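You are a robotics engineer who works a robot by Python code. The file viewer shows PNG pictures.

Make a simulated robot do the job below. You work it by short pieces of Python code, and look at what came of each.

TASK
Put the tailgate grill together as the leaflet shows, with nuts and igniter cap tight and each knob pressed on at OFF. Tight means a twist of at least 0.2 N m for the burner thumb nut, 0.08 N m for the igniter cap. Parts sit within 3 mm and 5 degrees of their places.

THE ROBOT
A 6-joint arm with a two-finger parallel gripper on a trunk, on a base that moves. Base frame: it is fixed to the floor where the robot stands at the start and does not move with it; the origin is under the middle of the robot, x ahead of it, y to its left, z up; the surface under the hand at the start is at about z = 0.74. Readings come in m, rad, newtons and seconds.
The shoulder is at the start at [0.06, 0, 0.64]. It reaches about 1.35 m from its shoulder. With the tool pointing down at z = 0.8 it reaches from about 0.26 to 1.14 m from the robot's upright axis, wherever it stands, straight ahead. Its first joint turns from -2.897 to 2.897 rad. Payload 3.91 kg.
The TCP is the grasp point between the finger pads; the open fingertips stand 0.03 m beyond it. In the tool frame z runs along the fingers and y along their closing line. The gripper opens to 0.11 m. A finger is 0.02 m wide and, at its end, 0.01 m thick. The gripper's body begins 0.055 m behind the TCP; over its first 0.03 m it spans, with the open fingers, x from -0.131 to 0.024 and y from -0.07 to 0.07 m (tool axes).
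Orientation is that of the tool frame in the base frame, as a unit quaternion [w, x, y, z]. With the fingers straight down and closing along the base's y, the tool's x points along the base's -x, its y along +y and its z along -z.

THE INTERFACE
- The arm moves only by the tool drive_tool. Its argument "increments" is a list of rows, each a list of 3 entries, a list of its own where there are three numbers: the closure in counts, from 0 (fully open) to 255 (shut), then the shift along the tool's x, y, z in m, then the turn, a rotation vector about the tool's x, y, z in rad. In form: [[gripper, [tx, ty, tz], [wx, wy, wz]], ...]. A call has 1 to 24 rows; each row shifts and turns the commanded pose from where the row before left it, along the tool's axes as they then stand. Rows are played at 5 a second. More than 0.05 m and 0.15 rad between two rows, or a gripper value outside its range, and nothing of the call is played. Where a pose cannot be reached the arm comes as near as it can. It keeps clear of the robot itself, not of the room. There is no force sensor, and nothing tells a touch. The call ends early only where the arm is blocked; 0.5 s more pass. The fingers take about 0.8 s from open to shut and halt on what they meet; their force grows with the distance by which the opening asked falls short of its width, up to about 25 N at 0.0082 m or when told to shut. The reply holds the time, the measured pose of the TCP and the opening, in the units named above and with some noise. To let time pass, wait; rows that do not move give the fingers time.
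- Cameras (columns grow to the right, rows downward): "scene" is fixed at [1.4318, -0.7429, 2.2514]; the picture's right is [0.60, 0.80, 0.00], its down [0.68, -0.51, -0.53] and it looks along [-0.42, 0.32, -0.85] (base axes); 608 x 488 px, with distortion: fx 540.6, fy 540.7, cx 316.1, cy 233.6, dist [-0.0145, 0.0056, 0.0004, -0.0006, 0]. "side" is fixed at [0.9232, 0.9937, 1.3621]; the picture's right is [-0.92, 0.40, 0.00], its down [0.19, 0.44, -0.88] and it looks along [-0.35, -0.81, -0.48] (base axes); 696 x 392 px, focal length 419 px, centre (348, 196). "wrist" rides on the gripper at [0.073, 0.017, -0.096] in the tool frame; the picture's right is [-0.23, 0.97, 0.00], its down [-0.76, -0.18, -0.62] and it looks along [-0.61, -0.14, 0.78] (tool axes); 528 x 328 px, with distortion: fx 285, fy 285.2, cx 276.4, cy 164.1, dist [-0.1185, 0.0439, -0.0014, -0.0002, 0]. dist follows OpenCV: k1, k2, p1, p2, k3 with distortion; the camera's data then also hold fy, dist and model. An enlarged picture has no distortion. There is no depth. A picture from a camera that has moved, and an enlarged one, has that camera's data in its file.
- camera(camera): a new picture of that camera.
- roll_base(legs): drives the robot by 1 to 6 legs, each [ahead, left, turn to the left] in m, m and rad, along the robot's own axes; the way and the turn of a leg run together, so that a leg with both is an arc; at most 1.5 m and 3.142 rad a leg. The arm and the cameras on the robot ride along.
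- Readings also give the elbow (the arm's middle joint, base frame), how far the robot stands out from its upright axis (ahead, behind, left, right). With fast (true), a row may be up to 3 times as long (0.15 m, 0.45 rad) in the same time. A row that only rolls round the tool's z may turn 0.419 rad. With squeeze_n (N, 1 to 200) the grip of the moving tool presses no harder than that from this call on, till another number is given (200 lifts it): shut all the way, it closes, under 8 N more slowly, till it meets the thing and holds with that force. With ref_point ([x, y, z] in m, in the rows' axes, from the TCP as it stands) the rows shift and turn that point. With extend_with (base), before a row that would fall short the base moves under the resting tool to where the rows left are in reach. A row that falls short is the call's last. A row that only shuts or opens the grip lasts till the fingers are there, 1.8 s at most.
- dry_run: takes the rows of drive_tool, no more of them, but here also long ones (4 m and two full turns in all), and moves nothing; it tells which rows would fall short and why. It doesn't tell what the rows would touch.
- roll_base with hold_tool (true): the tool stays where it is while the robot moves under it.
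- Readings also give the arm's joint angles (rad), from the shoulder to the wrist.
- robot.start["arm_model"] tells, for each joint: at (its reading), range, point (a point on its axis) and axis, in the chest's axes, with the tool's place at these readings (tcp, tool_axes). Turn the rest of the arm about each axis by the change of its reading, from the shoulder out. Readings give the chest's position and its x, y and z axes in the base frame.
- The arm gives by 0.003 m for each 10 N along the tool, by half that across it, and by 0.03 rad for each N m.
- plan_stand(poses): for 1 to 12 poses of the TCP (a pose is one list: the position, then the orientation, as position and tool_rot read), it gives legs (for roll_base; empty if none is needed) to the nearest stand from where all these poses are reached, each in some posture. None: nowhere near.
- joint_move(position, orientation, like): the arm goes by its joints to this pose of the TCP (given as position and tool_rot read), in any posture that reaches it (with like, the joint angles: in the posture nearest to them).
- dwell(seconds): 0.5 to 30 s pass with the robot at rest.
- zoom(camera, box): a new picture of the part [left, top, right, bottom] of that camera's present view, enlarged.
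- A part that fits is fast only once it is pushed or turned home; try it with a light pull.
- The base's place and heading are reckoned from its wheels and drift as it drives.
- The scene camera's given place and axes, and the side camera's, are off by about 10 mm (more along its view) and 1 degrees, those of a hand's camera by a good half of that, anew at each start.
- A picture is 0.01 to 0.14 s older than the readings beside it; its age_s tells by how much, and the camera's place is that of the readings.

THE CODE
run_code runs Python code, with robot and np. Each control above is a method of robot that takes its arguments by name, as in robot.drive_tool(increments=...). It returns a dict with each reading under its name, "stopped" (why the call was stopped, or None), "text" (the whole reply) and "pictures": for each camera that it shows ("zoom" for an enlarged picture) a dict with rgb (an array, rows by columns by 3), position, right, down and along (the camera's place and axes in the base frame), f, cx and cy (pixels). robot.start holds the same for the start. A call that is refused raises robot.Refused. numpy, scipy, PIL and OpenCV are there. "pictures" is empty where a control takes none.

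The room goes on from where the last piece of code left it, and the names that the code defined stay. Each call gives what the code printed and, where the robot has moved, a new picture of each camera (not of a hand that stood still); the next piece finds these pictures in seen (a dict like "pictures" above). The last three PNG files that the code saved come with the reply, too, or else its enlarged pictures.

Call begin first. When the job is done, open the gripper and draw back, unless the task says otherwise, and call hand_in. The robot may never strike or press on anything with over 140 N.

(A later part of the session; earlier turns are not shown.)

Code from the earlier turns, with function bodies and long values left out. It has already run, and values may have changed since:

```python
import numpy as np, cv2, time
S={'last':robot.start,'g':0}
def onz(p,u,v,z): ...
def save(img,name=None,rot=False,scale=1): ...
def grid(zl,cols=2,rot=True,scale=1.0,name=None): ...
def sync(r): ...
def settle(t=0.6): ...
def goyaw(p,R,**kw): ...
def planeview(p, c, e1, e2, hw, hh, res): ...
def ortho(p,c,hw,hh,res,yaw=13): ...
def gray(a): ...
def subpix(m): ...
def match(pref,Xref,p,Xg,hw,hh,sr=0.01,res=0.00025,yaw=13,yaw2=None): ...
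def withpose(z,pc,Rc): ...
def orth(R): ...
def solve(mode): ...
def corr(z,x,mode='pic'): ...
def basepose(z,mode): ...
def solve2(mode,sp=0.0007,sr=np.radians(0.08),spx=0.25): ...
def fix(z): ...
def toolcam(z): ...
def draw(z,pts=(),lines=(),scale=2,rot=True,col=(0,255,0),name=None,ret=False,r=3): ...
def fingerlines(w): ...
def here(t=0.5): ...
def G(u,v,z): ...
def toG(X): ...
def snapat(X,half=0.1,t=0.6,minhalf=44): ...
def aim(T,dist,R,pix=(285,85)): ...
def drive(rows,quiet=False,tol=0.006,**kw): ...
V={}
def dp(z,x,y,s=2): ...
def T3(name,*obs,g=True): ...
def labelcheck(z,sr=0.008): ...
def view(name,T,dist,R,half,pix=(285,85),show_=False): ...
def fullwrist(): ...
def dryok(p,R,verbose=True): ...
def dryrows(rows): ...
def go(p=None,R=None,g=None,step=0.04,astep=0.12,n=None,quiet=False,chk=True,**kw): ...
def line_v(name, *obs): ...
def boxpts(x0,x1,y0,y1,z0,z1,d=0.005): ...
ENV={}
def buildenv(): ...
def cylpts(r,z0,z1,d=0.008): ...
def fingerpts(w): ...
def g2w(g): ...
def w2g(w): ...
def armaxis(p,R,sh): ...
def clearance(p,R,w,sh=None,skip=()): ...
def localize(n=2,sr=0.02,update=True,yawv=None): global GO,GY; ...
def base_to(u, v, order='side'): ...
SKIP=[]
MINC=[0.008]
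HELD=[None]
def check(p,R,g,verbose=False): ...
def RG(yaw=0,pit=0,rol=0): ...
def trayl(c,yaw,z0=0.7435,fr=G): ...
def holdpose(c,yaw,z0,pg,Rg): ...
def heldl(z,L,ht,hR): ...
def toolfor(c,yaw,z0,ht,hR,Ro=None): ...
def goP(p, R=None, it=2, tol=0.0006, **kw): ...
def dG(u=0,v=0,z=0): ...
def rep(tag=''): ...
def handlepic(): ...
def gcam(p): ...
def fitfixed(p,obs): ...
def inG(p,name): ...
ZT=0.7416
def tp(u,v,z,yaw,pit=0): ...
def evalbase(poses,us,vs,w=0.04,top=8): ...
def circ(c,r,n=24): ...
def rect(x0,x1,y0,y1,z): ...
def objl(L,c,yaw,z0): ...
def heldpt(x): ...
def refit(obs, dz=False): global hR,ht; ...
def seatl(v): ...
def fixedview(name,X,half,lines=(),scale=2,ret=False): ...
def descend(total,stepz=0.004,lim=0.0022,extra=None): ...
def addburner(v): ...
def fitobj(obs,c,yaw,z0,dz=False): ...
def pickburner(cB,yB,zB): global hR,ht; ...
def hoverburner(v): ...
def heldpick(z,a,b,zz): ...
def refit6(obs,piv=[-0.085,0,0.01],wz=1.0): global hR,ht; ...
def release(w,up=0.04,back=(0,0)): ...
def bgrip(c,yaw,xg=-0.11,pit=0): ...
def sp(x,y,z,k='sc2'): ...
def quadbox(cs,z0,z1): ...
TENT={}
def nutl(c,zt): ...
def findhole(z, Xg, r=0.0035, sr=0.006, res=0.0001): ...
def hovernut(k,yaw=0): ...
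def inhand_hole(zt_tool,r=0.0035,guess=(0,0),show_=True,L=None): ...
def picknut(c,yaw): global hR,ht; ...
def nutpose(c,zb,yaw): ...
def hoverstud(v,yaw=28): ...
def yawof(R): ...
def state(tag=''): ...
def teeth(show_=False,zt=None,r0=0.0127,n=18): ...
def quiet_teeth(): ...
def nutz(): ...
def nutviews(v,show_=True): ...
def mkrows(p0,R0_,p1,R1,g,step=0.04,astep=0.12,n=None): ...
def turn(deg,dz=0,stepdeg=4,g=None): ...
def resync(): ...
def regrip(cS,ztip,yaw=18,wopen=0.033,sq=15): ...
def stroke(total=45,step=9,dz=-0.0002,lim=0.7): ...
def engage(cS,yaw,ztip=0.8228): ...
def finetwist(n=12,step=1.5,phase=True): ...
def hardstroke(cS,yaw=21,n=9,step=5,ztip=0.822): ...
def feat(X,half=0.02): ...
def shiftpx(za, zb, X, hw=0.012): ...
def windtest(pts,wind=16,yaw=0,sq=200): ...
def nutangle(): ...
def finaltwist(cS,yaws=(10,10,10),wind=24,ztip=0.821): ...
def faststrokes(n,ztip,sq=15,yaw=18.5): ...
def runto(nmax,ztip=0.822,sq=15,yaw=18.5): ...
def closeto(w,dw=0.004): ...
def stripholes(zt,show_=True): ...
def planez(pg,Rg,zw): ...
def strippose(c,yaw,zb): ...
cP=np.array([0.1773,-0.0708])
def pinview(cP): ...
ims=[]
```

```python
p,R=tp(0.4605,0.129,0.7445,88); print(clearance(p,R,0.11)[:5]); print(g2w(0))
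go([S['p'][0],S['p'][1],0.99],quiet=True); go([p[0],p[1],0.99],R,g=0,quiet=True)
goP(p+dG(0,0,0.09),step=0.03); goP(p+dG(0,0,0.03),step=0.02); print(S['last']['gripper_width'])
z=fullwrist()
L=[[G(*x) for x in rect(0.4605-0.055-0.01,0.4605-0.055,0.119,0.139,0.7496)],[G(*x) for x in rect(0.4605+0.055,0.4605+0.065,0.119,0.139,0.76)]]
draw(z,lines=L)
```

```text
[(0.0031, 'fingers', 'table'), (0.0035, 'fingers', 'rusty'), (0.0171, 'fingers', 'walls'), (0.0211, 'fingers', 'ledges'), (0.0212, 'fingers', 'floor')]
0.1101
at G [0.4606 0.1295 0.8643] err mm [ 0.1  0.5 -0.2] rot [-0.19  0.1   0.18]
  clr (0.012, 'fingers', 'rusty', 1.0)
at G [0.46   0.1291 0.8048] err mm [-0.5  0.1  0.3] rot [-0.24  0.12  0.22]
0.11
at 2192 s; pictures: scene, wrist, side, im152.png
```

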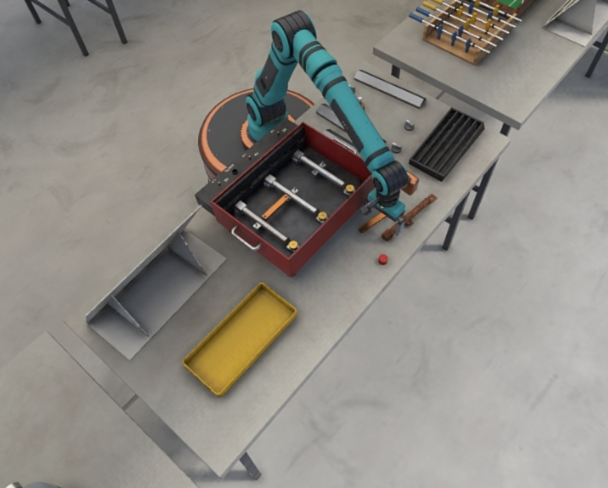

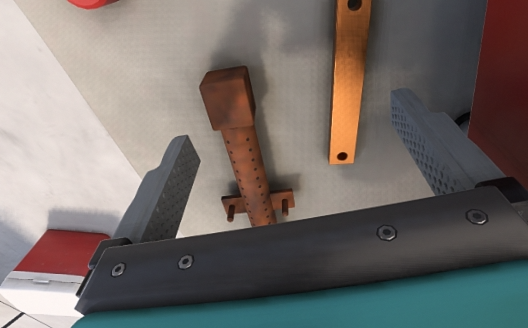

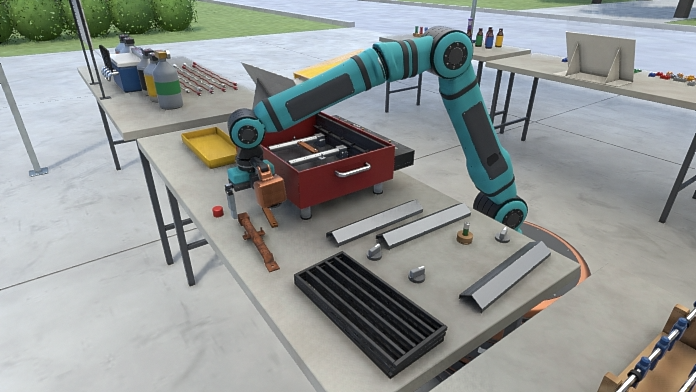

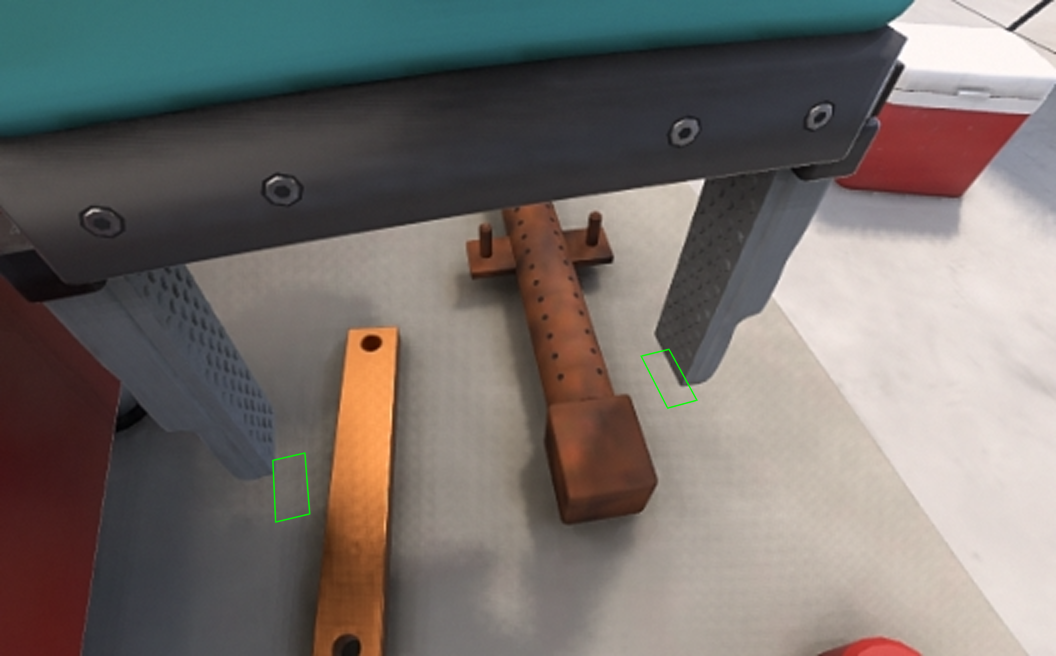

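```python
SKIP[:]=[('fingers','table')]; MINC[0]=0.002
goP(p+dG(0,0,0.004),step=0.008,it=1); goP(p,step=0.002,it=1)
go(S['p']+dG(0.0295,0,0),step=0.003,quiet=True); state()
go(S['p']+dG(-0.004,0,0),step=0.004,quiet=True); go(S['p']+dG(0,0,0.04),step=0.015,quiet=True)
p,R=tp(0.446,0.126,0.80,88); go(p,R,g=w2g(0.028),step=0.02,quiet=True)
z=snapat(G(0.444,0.129,0.7496),0.10); V['s2c']=z
hs=[toG(findhole(z,G(0.444,0.129+d,0.7496),r=0.0036,sr=0.008)[0]) for d in (0.049,-0.049)]; print(hs, np.linalg.norm(hs[0]-hs[1]))
draw(z,lines=[[G(*x) for x in circ(h,0.0036)] for h in hs])
```

```text
clr (0.0034, 'fingers', 'rusty', 0.67)
at G [0.4614 0.1279 0.7772] err mm [ 0.9 -1.1 -1.3] rot [-0.16  0.1   0.22]
  clr (0.0035, 'fingers', 'rusty', 1.0)
at G [0.4605 0.1293 0.7741] err mm [ 0.   0.3 -0.4] rot [-0.22  0.1   0.18]
  clr (0.0133, 'fingers', 'rusty', 0.33)
 yaw 88.3 tip [0.4892 0.1293 0.7445] lag [-0.7 -0.4 -1.4] rot [-0.2   0.14  0.25] w 0.11 j7 -1.836
  clr (0.0032, 'fingers', 'walls', 1.0)
[array([0.4467, 0.1747, 0.7496]), array([0.4405, 0.0783, 0.7496])] 0.09662961604928139
at 2205 s; pictures: scene, wrist, side, im153.png
```

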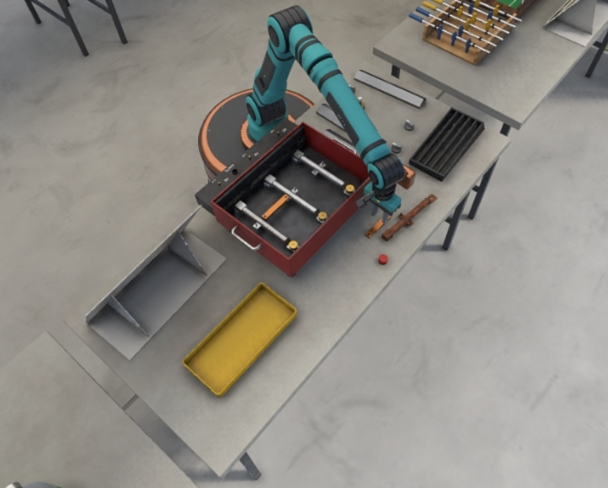

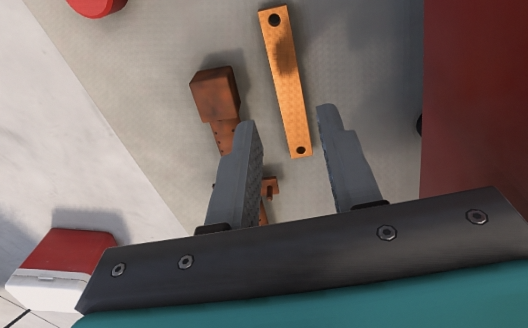

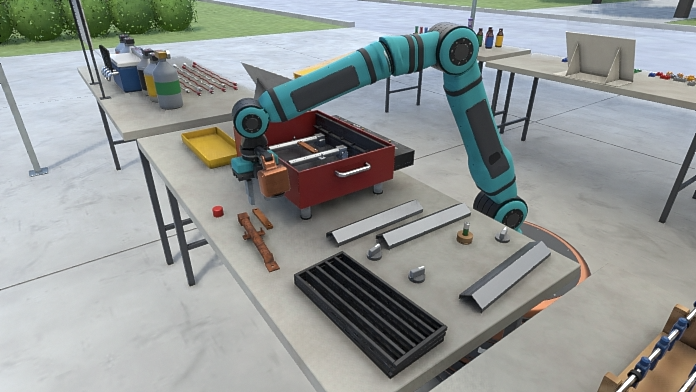

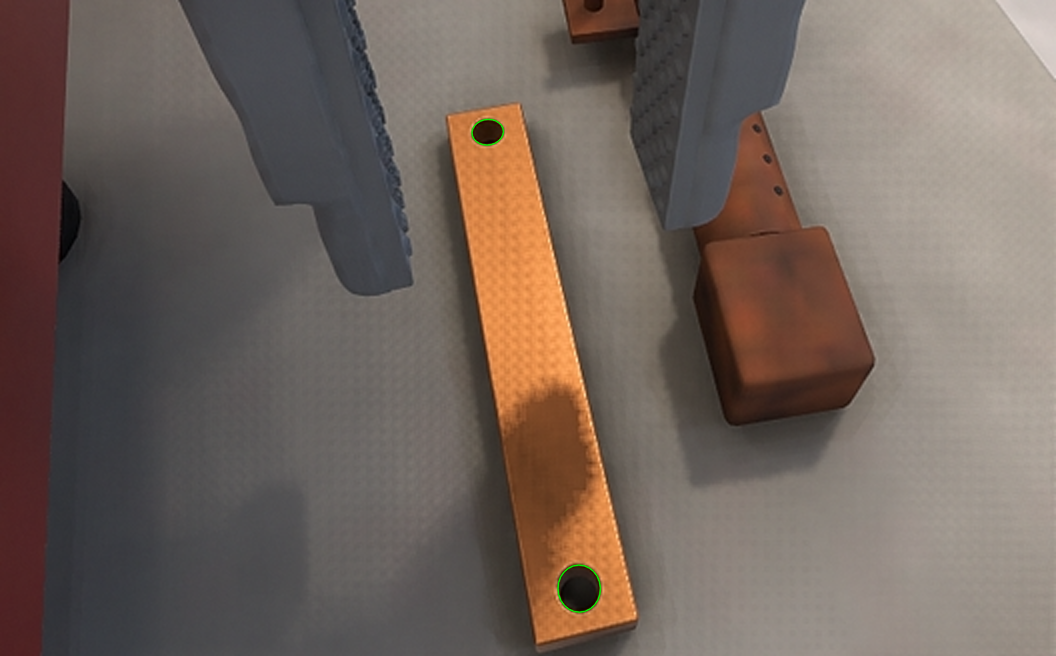

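```python
print(S['last']['gripper_width'], S['g'])
c=(hs[0]+hs[1])[:2]/2+[0,0.0005]; y=np.degrees(np.arctan2(*(hs[0]-hs[1])[1::-1])); print(c,y)
p,R=tp(c[0]+0.0005,c[1],0.7436,y); print(clearance(p,R,0.028)[:5])
goP(p+dG(0,0,0.028),R,step=0.015,it=2); goP(p+dG(0,0,0.009),step=0.006,it=2); goP(p,step=0.003,it=2)
state()
go(g=255,squeeze_n=15,quiet=True,chk=False); pg,Rg=rep('gripped')
zt=planez(pg,Rg,0.7494); print(zt)
H0=stripholes(zt)
go(S['p']+dG(0,0,0.01),step=0.005,quiet=True); go(S['p']+dG(0.005,0,0.05),step=0.025,quiet=True); settle()
H1=stripholes(zt); print(S['last']['gripper_width'])
```

```text
0.0496 191
[0.4436 0.127 ] 86.34563443555199
[(0.002, 'fingers', 'table'), (0.0041, 'fingers', 'rusty'), (0.0106, 'body', 'walls'), (0.0146, 'body', 'ledges'), (0.0274, 'cam', 'walls')]
  clr (0.0046, 'fingers', 'rusty', 1.0)
at G [0.4444 0.1257 0.8006] err mm [ 0.3 -1.3 -1. ] rot [-0.13  0.09  0.  ]
  clr (0.0079, 'fingers', 'rusty', 0.5)
at G [0.4432 0.1277 0.7829] err mm [-0.9  0.7  0.3] rot [-0.16  0.09  0.  ]
  clr (0.0041, 'fingers', 'rusty', 1.0)
at G [0.4443 0.1269 0.7735] err mm [ 0.1 -0.1 -0.1] rot [-0.15  0.07  0.04]
 yaw 86.4 tip [0.4442 0.1269 0.7434] lag [-0.  -0.6 -1.5] rot [-0.13  0.11  0.04] w 0.0279 j7 -1.822
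gripped G [0.4445 0.1274 0.773 ] lag mm [ 0.2 -0.1 -1.9] rot [-0.45  0.05 -0.05] w 0.0172
[np.float64(0.023976925307396074), np.float64(0.023228087070180512)]
hole [48.47  0.29 23.98] 0.87
hole [-48.88   0.39  23.23] 0.93
spacing 0.0973
  clr (0.0108, 'body', 'walls', 1.0)
  clr (0.0118, 'body', 'walls', 0.2)
hole [43.5   6.   23.98] 0.29
hole [-48.86   0.41  23.23] 0.94
spacing 0.0925
0.0172
at 2219 s; pictures: scene, wrist, side, im154.png, im155.png
```

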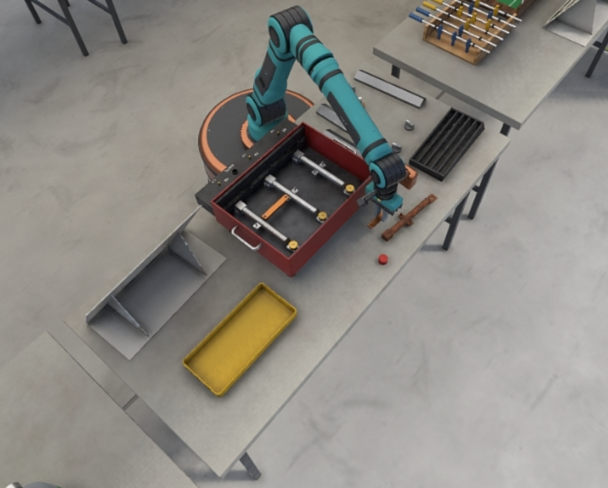

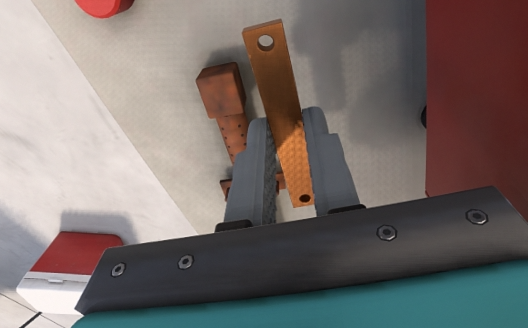

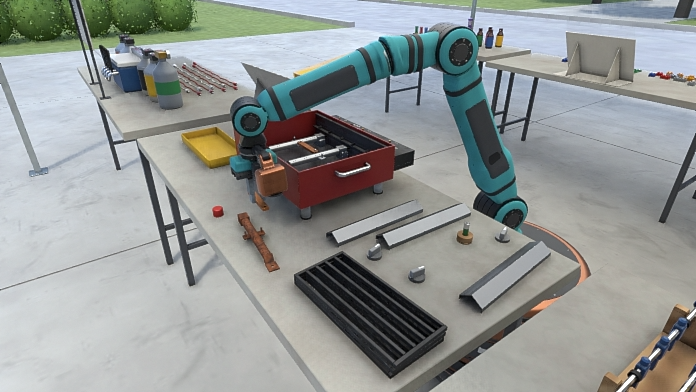

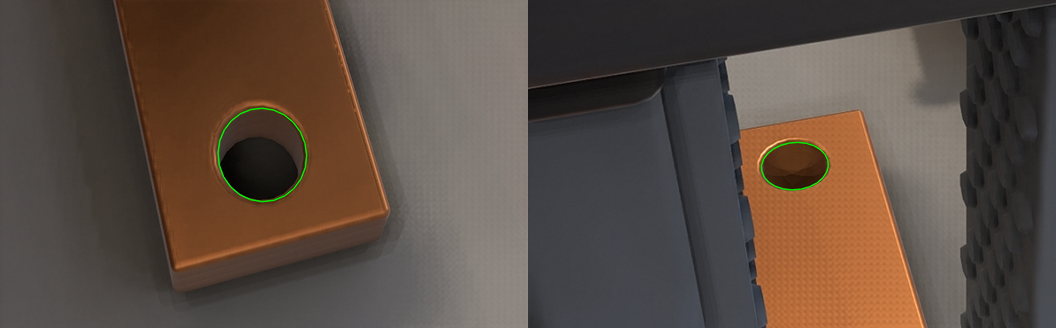

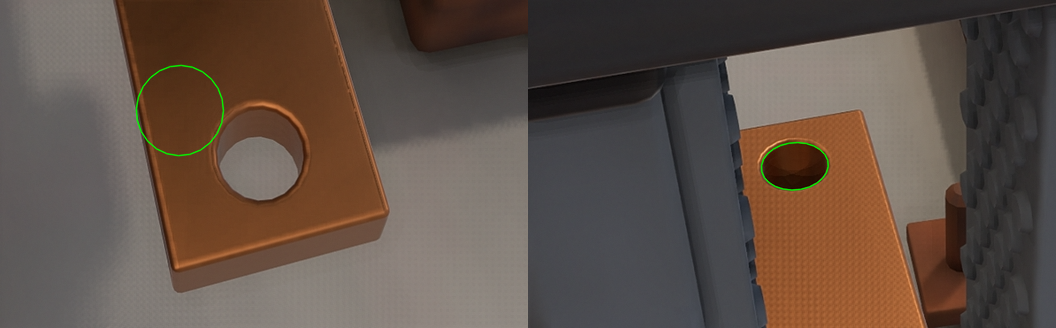

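```python
ht=np.array([-0.0004,0.0003,0.0315]); SKIP[:]=[]; MINC[0]=0.005
HELD[0]=boxpts(-0.056,0.055,-0.009,0.009,0.024,0.032,0.004)
cP=np.array([0.1772,0.0698]); yP=89.7
go([S['p'][0],S['p'][1],0.99],step=0.03,quiet=True)
p,R=strippose(cP,yP,0.955); go(p,R,quiet=True,step=0.03)
p,R=strippose(cP,yP,0.86); go(p,R,quiet=True,step=0.025)
MINC[0]=0.002
goP(*strippose(cP,yP,0.8405),step=0.006,it=4); print(clearance(*strippose(cP,yP,0.823),0.034)[:4])
pinview(cP)
```

```text
clr (0.0162, 'body', 'walls', 0.08)
  clr (0.004, 'held', 'burner0', 1.0)
at G [0.1772 0.0697 0.8718] err mm [-0.3  0.3 -0.2] rot [-0.03 -0.02 -0.19]
[(0.0127, 'orange', 'walls'), (0.029, 'fingers', 'floor'), (0.0326, 'fingers', 'burner0'), (0.0336, 'fingers', 'burner14')]
at 2229 s; pictures: scene, wrist, side, im156.png
```

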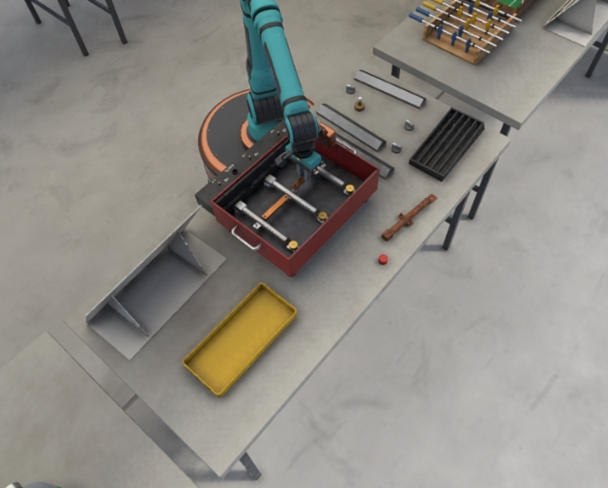

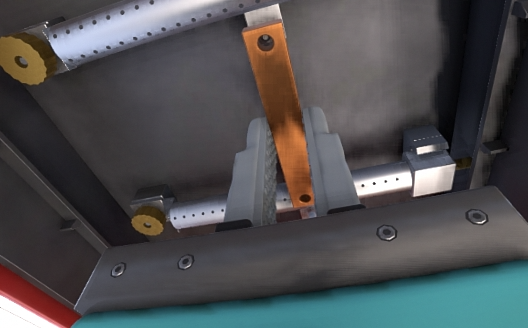

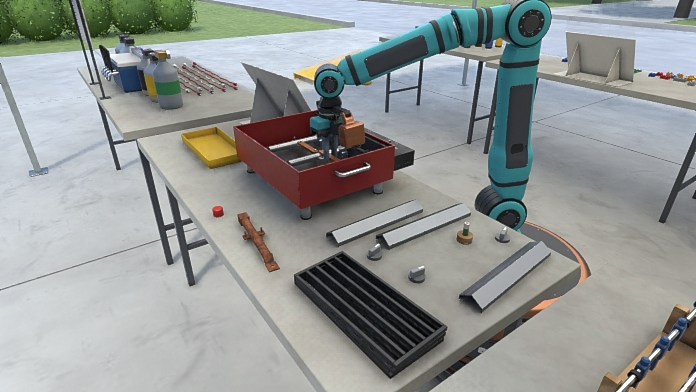

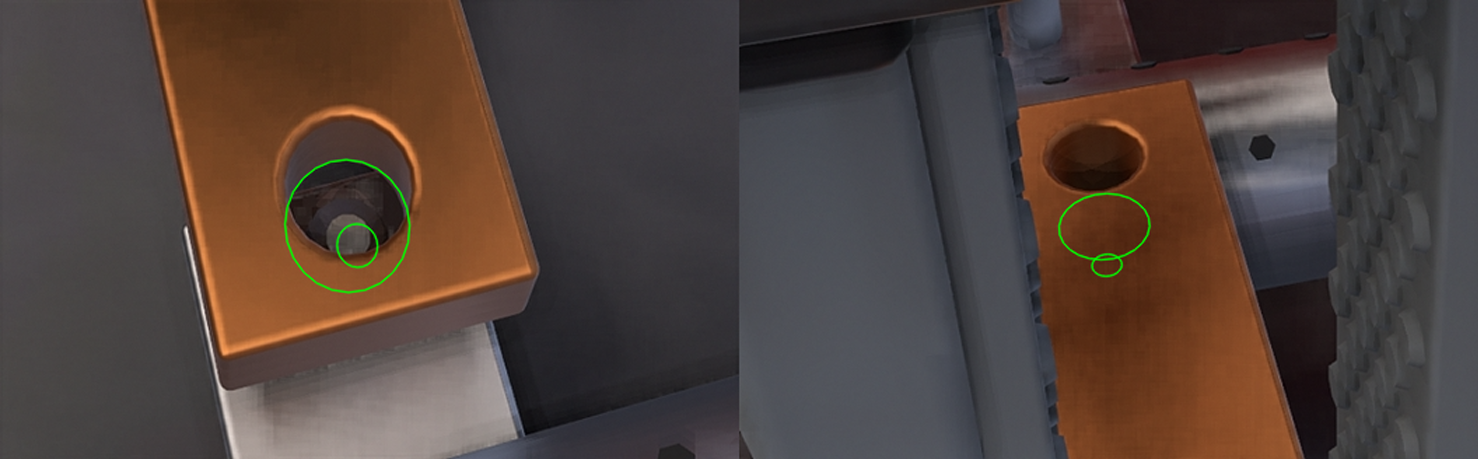

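```python
go(S['p']+dG(0.0001,-0.0007,-0.001),quiet=True,chk=False)
ok=descend(0.008,0.002,lim=0.0028); pinview(cP)
if ok: descend(0.010,0.002,lim=0.002); pinview(cP)
```

```text
obj [0.1781 0.068  0.8374] lag [ 0.8 -2.1 -1.3] rot [-0.07 -0.04 -0.18]
  obj [0.1772 0.0692 0.8364] lag [-0.1 -0.9 -0.3] rot [-0.08 -0.03 -0.14]
  obj [0.177  0.0696 0.8329] lag [-0.3 -0.4 -1.8] rot [-0.11 -0.02 -0.19]
  obj [0.1775 0.0697 0.8325] lag [ 0.1 -0.4 -0.2] rot [-0.1  -0.06 -0.17]
  obj [0.1778 0.0689 0.8297] lag [ 0.5 -1.2 -0.9] rot [-0.06 -0.02 -0.2 ]
  obj [0.1768 0.0688 0.8273] lag [-0.5 -1.3 -1.4] rot [-0.12  0.   -0.19]
  obj [0.177  0.0692 0.8259] lag [-0.3 -0.8 -0.8] rot [-0.08 -0.03 -0.17]
  obj [0.1773 0.0692 0.826 ] lag [-0.  -0.9  1.3] rot [-0.09 -0.02 -0.17]
  obj [0.1775 0.069  0.8259] lag [ 0.2 -1.1  3.2] rot [-0.12  0.06 -0.17]
  contact
at 2242 s; pictures: scene, wrist, side, im157.png, im158.png
```

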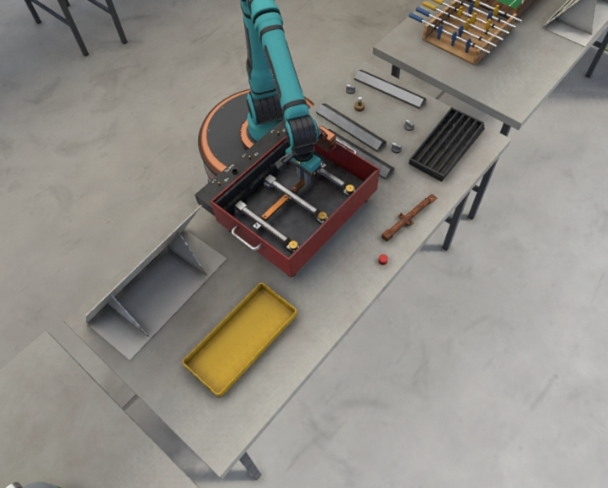

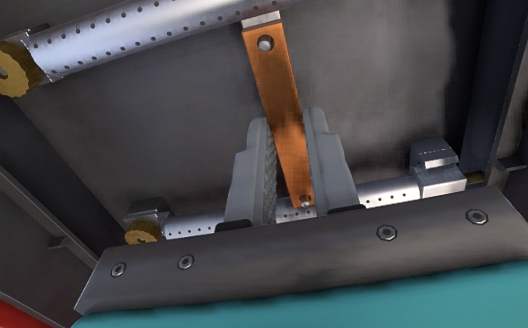

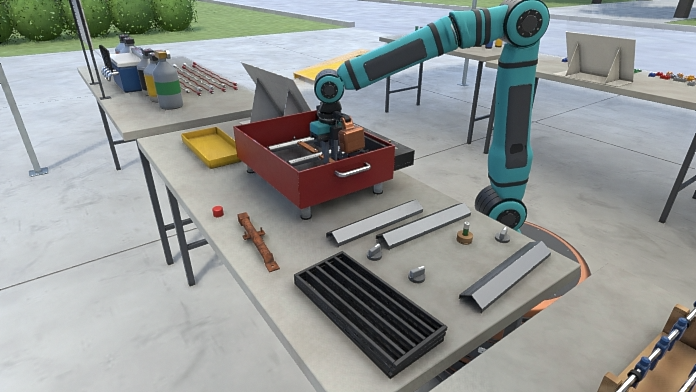

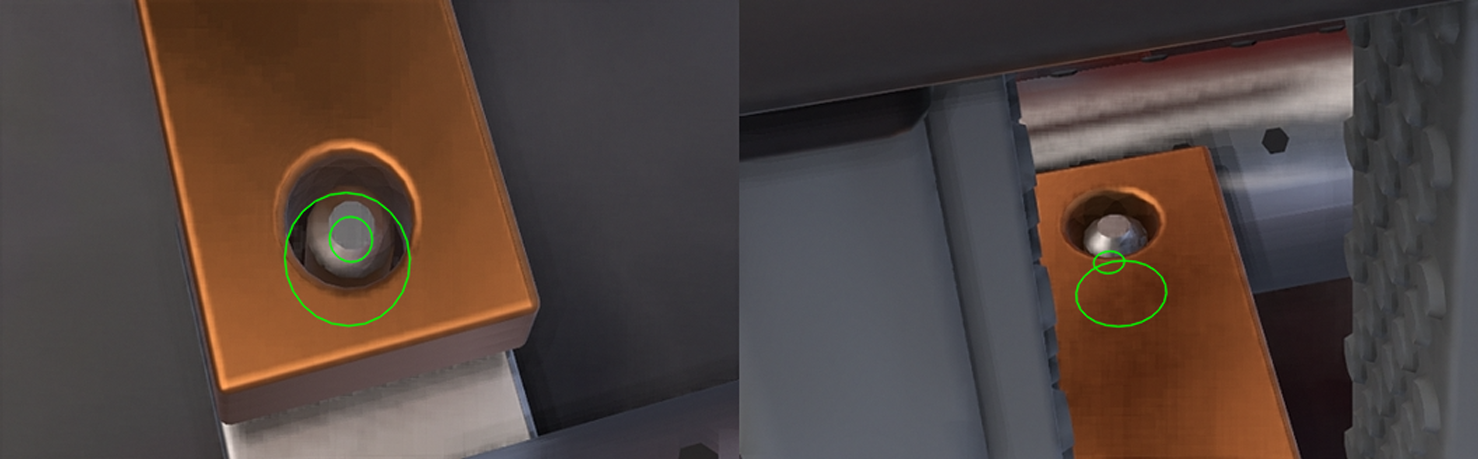

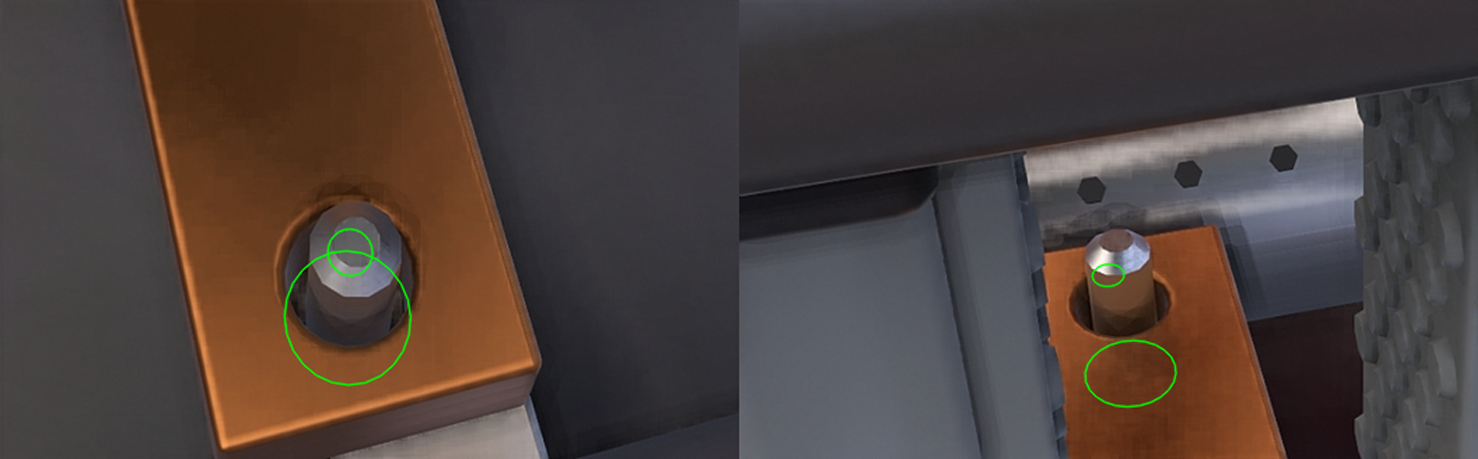

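```python
go(S['p']+dG(0,0,0.0025),quiet=True,chk=False)
go(g=w2g(0.034),chk=False,quiet=True,squeeze_n=200); release(0.034,up=0.02)
ims=[]
for dv in (-0.049,0.049):
    z=snapat(G(cP[0],cP[1]+dv,0.83),0.02); ims.append(z)
grid(ims,scale=1.4)
go(S['p']+dG(0,0,0.10),step=0.03,quiet=True,chk=False); MINC[0]=0.006
ENV['stripL']=boxpts(0.168,0.186,0.014,0.126,0.822,0.833,0.003); buildenv()
view('in',G(0.177,0.0,0.83),0.27,RG(0,25),0.16,pix=(285,70)); save(V['in'],rot=True,scale=2)
print(TENT)
```

```text
{'tent1': (array([0.1963, 0.3328, 0.7665]), np.float64(-0.21549175056509443)), 'tent2': (array([0.0995, 0.4229, 0.7665]), np.float64(-2.244066259672651)), 'tent3': (array([0.0922, 0.6827, 0.7665]), np.float64(5.28828105530257))}
at 2251 s; pictures: scene, wrist, side, im159.png, im160.png
```

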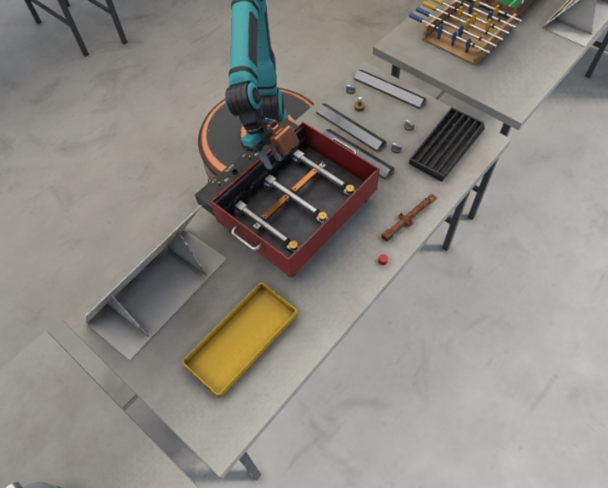

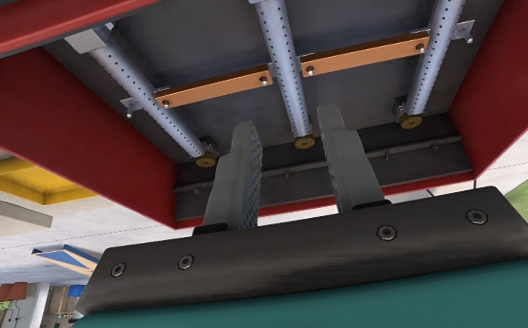

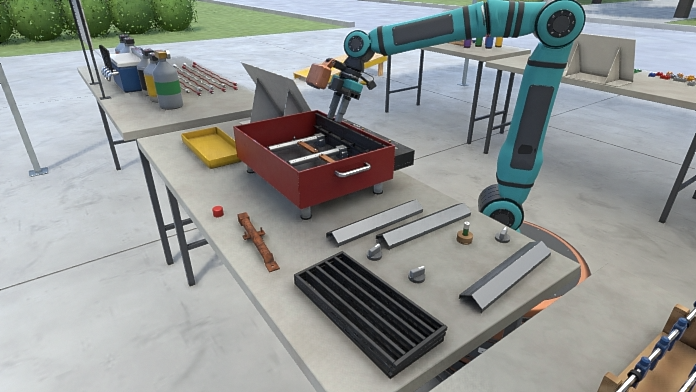

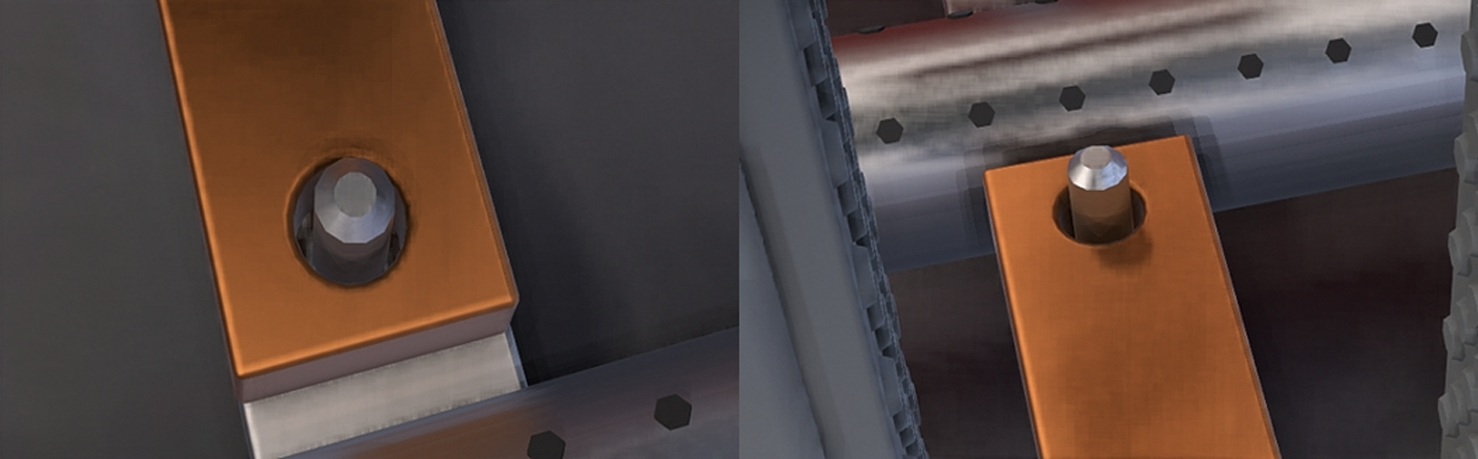

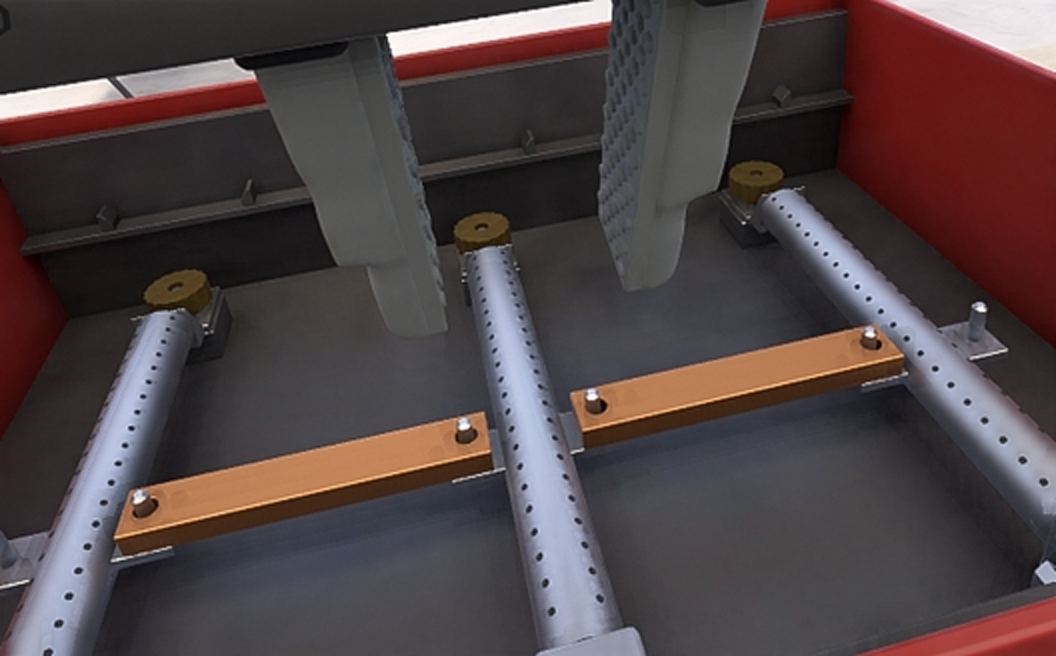

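```python
go([S['p'][0],S['p'][1],1.0],RG(0,0),g=w2g(0.08),quiet=True)
c,y=TENT['tent1']
# near end seen from the front, and from above
view('t1a',G(0.048,0.333,0.755),0.20,RG(0,5),0.05,pix=(285,70)); save(V['t1a'],rot=True,scale=2)
view('t1b',G(0.048,0.333,0.755),0.26,RG(-60,0),0.05,pix=(285,40)); save(V['t1b'],rot=True,scale=2)
view('t1c',G(0.345,0.333,0.755),0.25,RG(0,0),0.05,pix=(285,50)); save(V['t1c'],rot=True,scale=2)
```

```text
CLEARANCE (0.0003, 'fingers', 'walls', 0.77)
Traceback (most recent call last):
  File "code138", line 4, in <module>
    view('t1a',G(0.048,0.333,0.755),0.20,RG(0,5),0.05,pix=(285,70)); save(V['t1a'],rot=True,scale=2)
    ~~~~^^^^^^^^^^^^^^^^^^^^^^^^^^^^^^^^^^^^^^^^^^^^^^^^^^^^^^^^^^^
  File "code28", line 3, in view
    p=aim(T,dist,R,pix); go(p,R,quiet=True); V[name]=snapat(T,half); V[name+'w']=fullwrist()
                         ~~^^^^^^^^^^^^^^^^
  File "code29", line 18, in go
    if chk and CHECK[0]: CHECK[0](p,R,g)
                         ~~~~~~~~^^^^^^^
  File "code41", line 20, in check
    if worst[0]<MINC[0]: print('CLEARANCE',worst); raise RuntimeError('too close')
                                                   ^^^^^^^^^^^^^^^^^^^^^^^^^^^^^^^
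RuntimeError: too close
at 2253 s; pictures: scene, wrist, side
```

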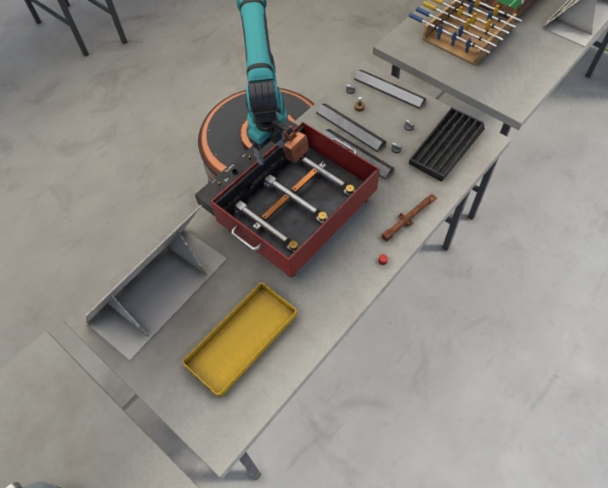

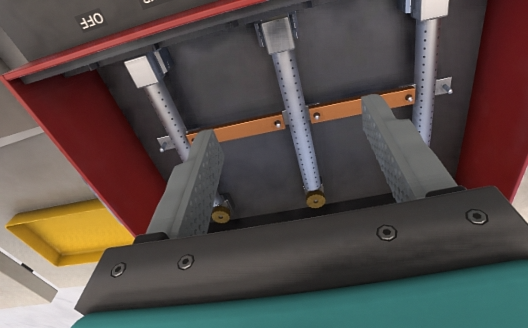

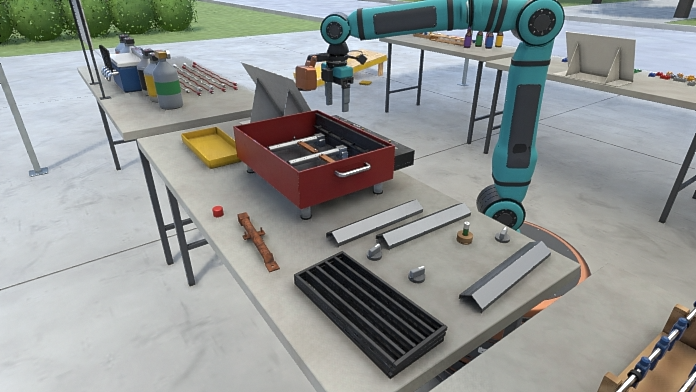

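```python
def viewhi(name,T,dist,R,half,pix=(285,70),zhi=0.97,show_=True):
    p=aim(T,dist,R,pix)
    if np.linalg.norm((p-S['p'])[:2])>0.08:
        if S['p'][2]<zhi-0.005: go([S['p'][0],S['p'][1],zhi],quiet=True)
        go([p[0],p[1],max(zhi,p[2])],R,quiet=True)
    go(p,R,quiet=True); V[name]=snapat(T,half)
    if show_: save(V[name],rot=True,scale=2)
    return V[name]
viewhi('t1a',G(0.048,0.333,0.755),0.21,RG(0,3),0.05)
viewhi('t1b',G(0.048,0.333,0.755),0.26,RG(-40,-5),0.05,pix=(285,40))
viewhi('t1c',G(0.345,0.333,0.755),0.25,RG(0,-3),0.05,pix=(285,40));
```

```text
at 2265 s; pictures: scene, wrist, side, im161.png, im162.png, im163.png
```

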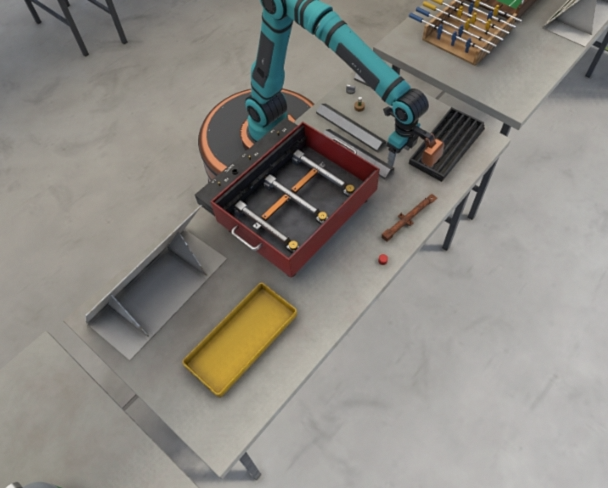

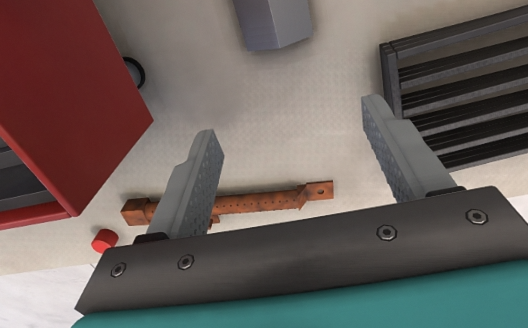

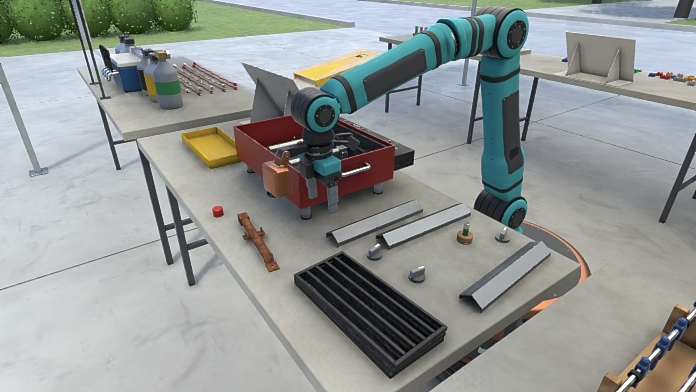

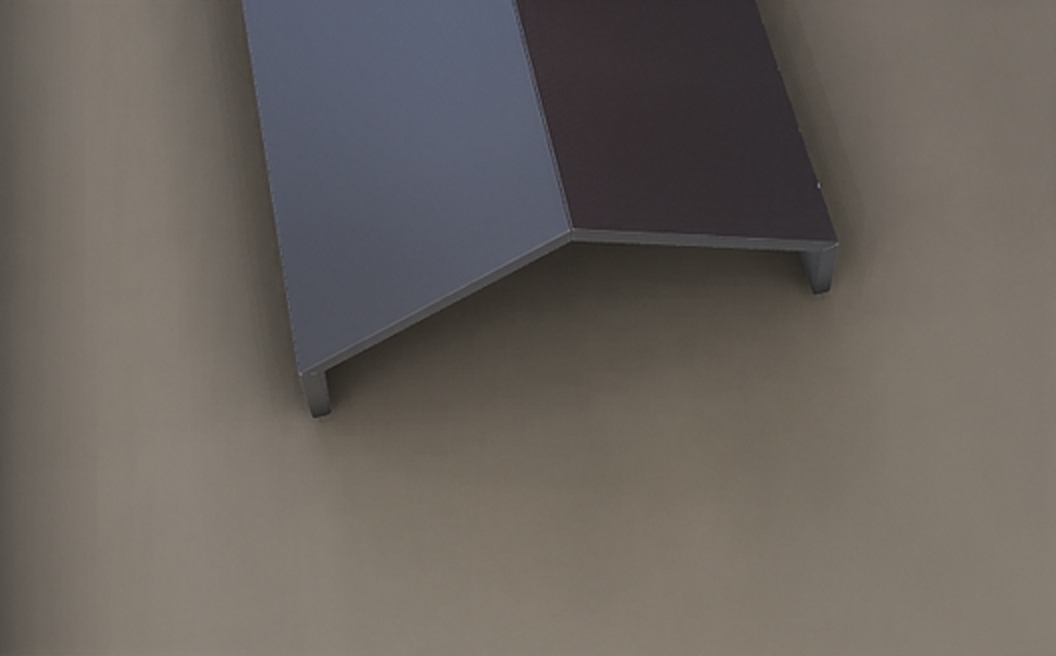

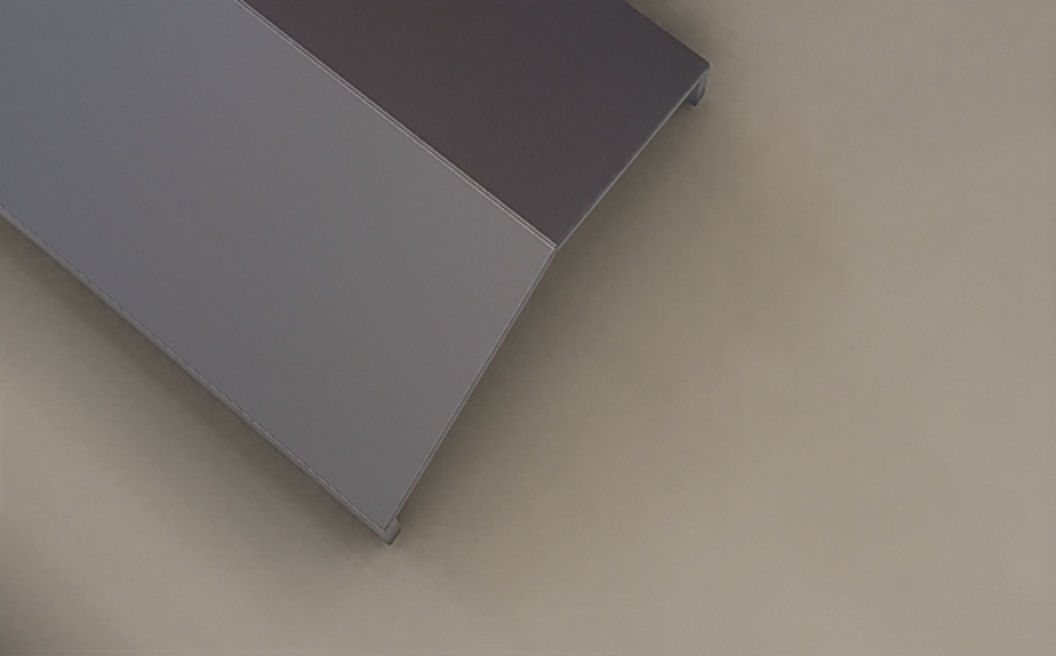

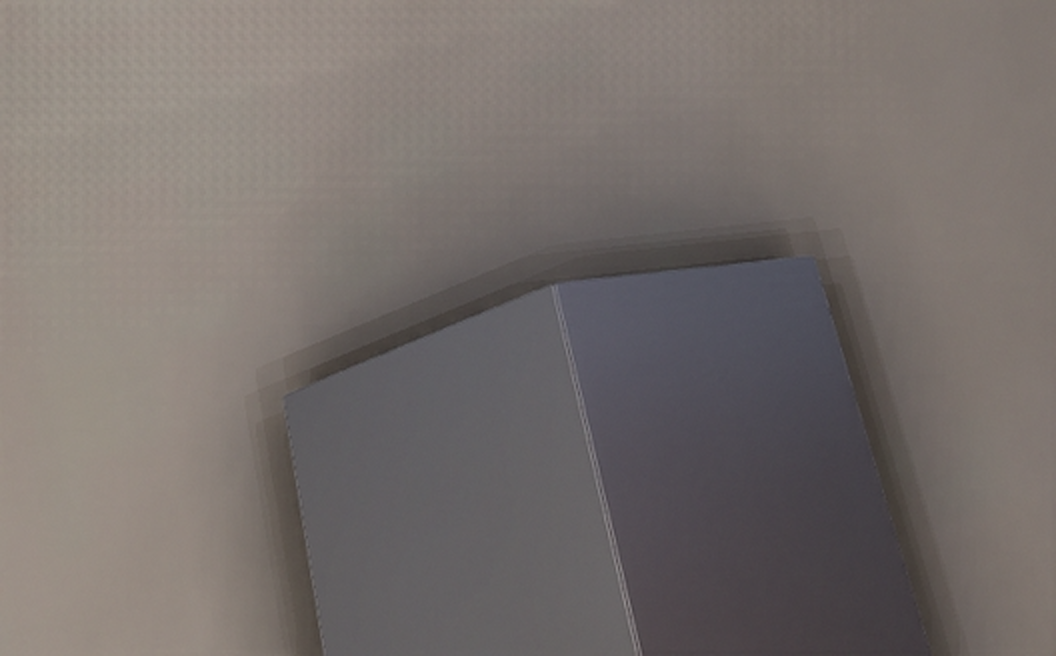

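```python
T3('ridge',('t1a',571,230),('t1b',555,247)); T3('L eave',('t1a',301,372),('t1b',385,530)); T3('R eave',('t1a',836,241),('t1b',709,65))
T3('L foot',('t1a',313,418),('t1b',389,545)); T3('R foot',('t1a',829,292),('t1b',698,104))
for k,q in (('t1a',(313,418)),('t1a',(829,292)),('t1b',(389,545))): print('foot on table',toG(onz(*dp(V[k],*q),ZT)))
# intersect with the end plane
def onplane(z,x,y,P,n):
    _,u,v=dp(z,x,y); A=onz(z,u,v,0.7); d=A-z['position']; t=((P-z['position'])@n)/(d@n); return z['position']+t*d
F=onz(*dp(V['t1a'],313,418),ZT)
for q in ((571,230),(301,372),(836,241),(829,292),(813,293)): print(toG(onplane(V['t1a'],*q,F,dG(1,0,0))))
for q,zz in (((554,286),0.7676),((286,397),0.7536),((816,258),0.7536)): print('far',toG(onz(*dp(V['t1c'],*q),zz)))
```

```text
ridge [0.048  0.3277 0.7721] res mm [0.3 0.3]
L eave [0.0478 0.3551 0.7553] res mm [0.3 0.3]
R eave [0.0478 0.3007 0.7559] res mm [0.3 0.3]
L foot [0.048  0.3553 0.7427] res mm [0.3 0.3]
R foot [0.0479 0.3008 0.7426] res mm [0.9 0.9]
foot on table [0.0485 0.3552 0.7416]
foot on table [0.0485 0.2997 0.7416]
foot on table [0.048  0.3555 0.7416]
[0.0485 0.3274 0.7712]
[0.0485 0.3549 0.7538]
[0.0485 0.3    0.7543]
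[0.0485 0.2997 0.7416]
[0.0485 0.3015 0.7424]
far [0.3449 0.329  0.7676]
far [0.3441 0.3565 0.7536]
far [0.3441 0.3014 0.7536]
at 2265 s; pictures: none, as the robot has not moved
```

```python
ims=[]
def lv(name,T,dist,R,half=0.035,pix=(285,50),lines=()):
    z=viewhi(name,T,dist,R,half,pix=pix,zhi=1.0,show_=False); return draw(z,lines=lines,scale=2,ret=True)
def ledl(us,v0): return [[G(u,v0-0.06,z),G(u,v0+0.06,z)] for u,z in us]
fl=[(0.0575,0.885),(0.0677,0.845)]; bl=[(0.356,0.885),(0.3457,0.845)]
save(lv('lb1',G(0.356,0.0,0.87),0.22,RG(0,0),0.05,lines=ledl(bl,0)))
save(lv('lb2',G(0.356,0.0,0.87),0.22,RG(0,28),0.05,lines=ledl(bl,0)))
```

```text
at 2273 s; pictures: scene, wrist, side, im164.png, im165.png
```

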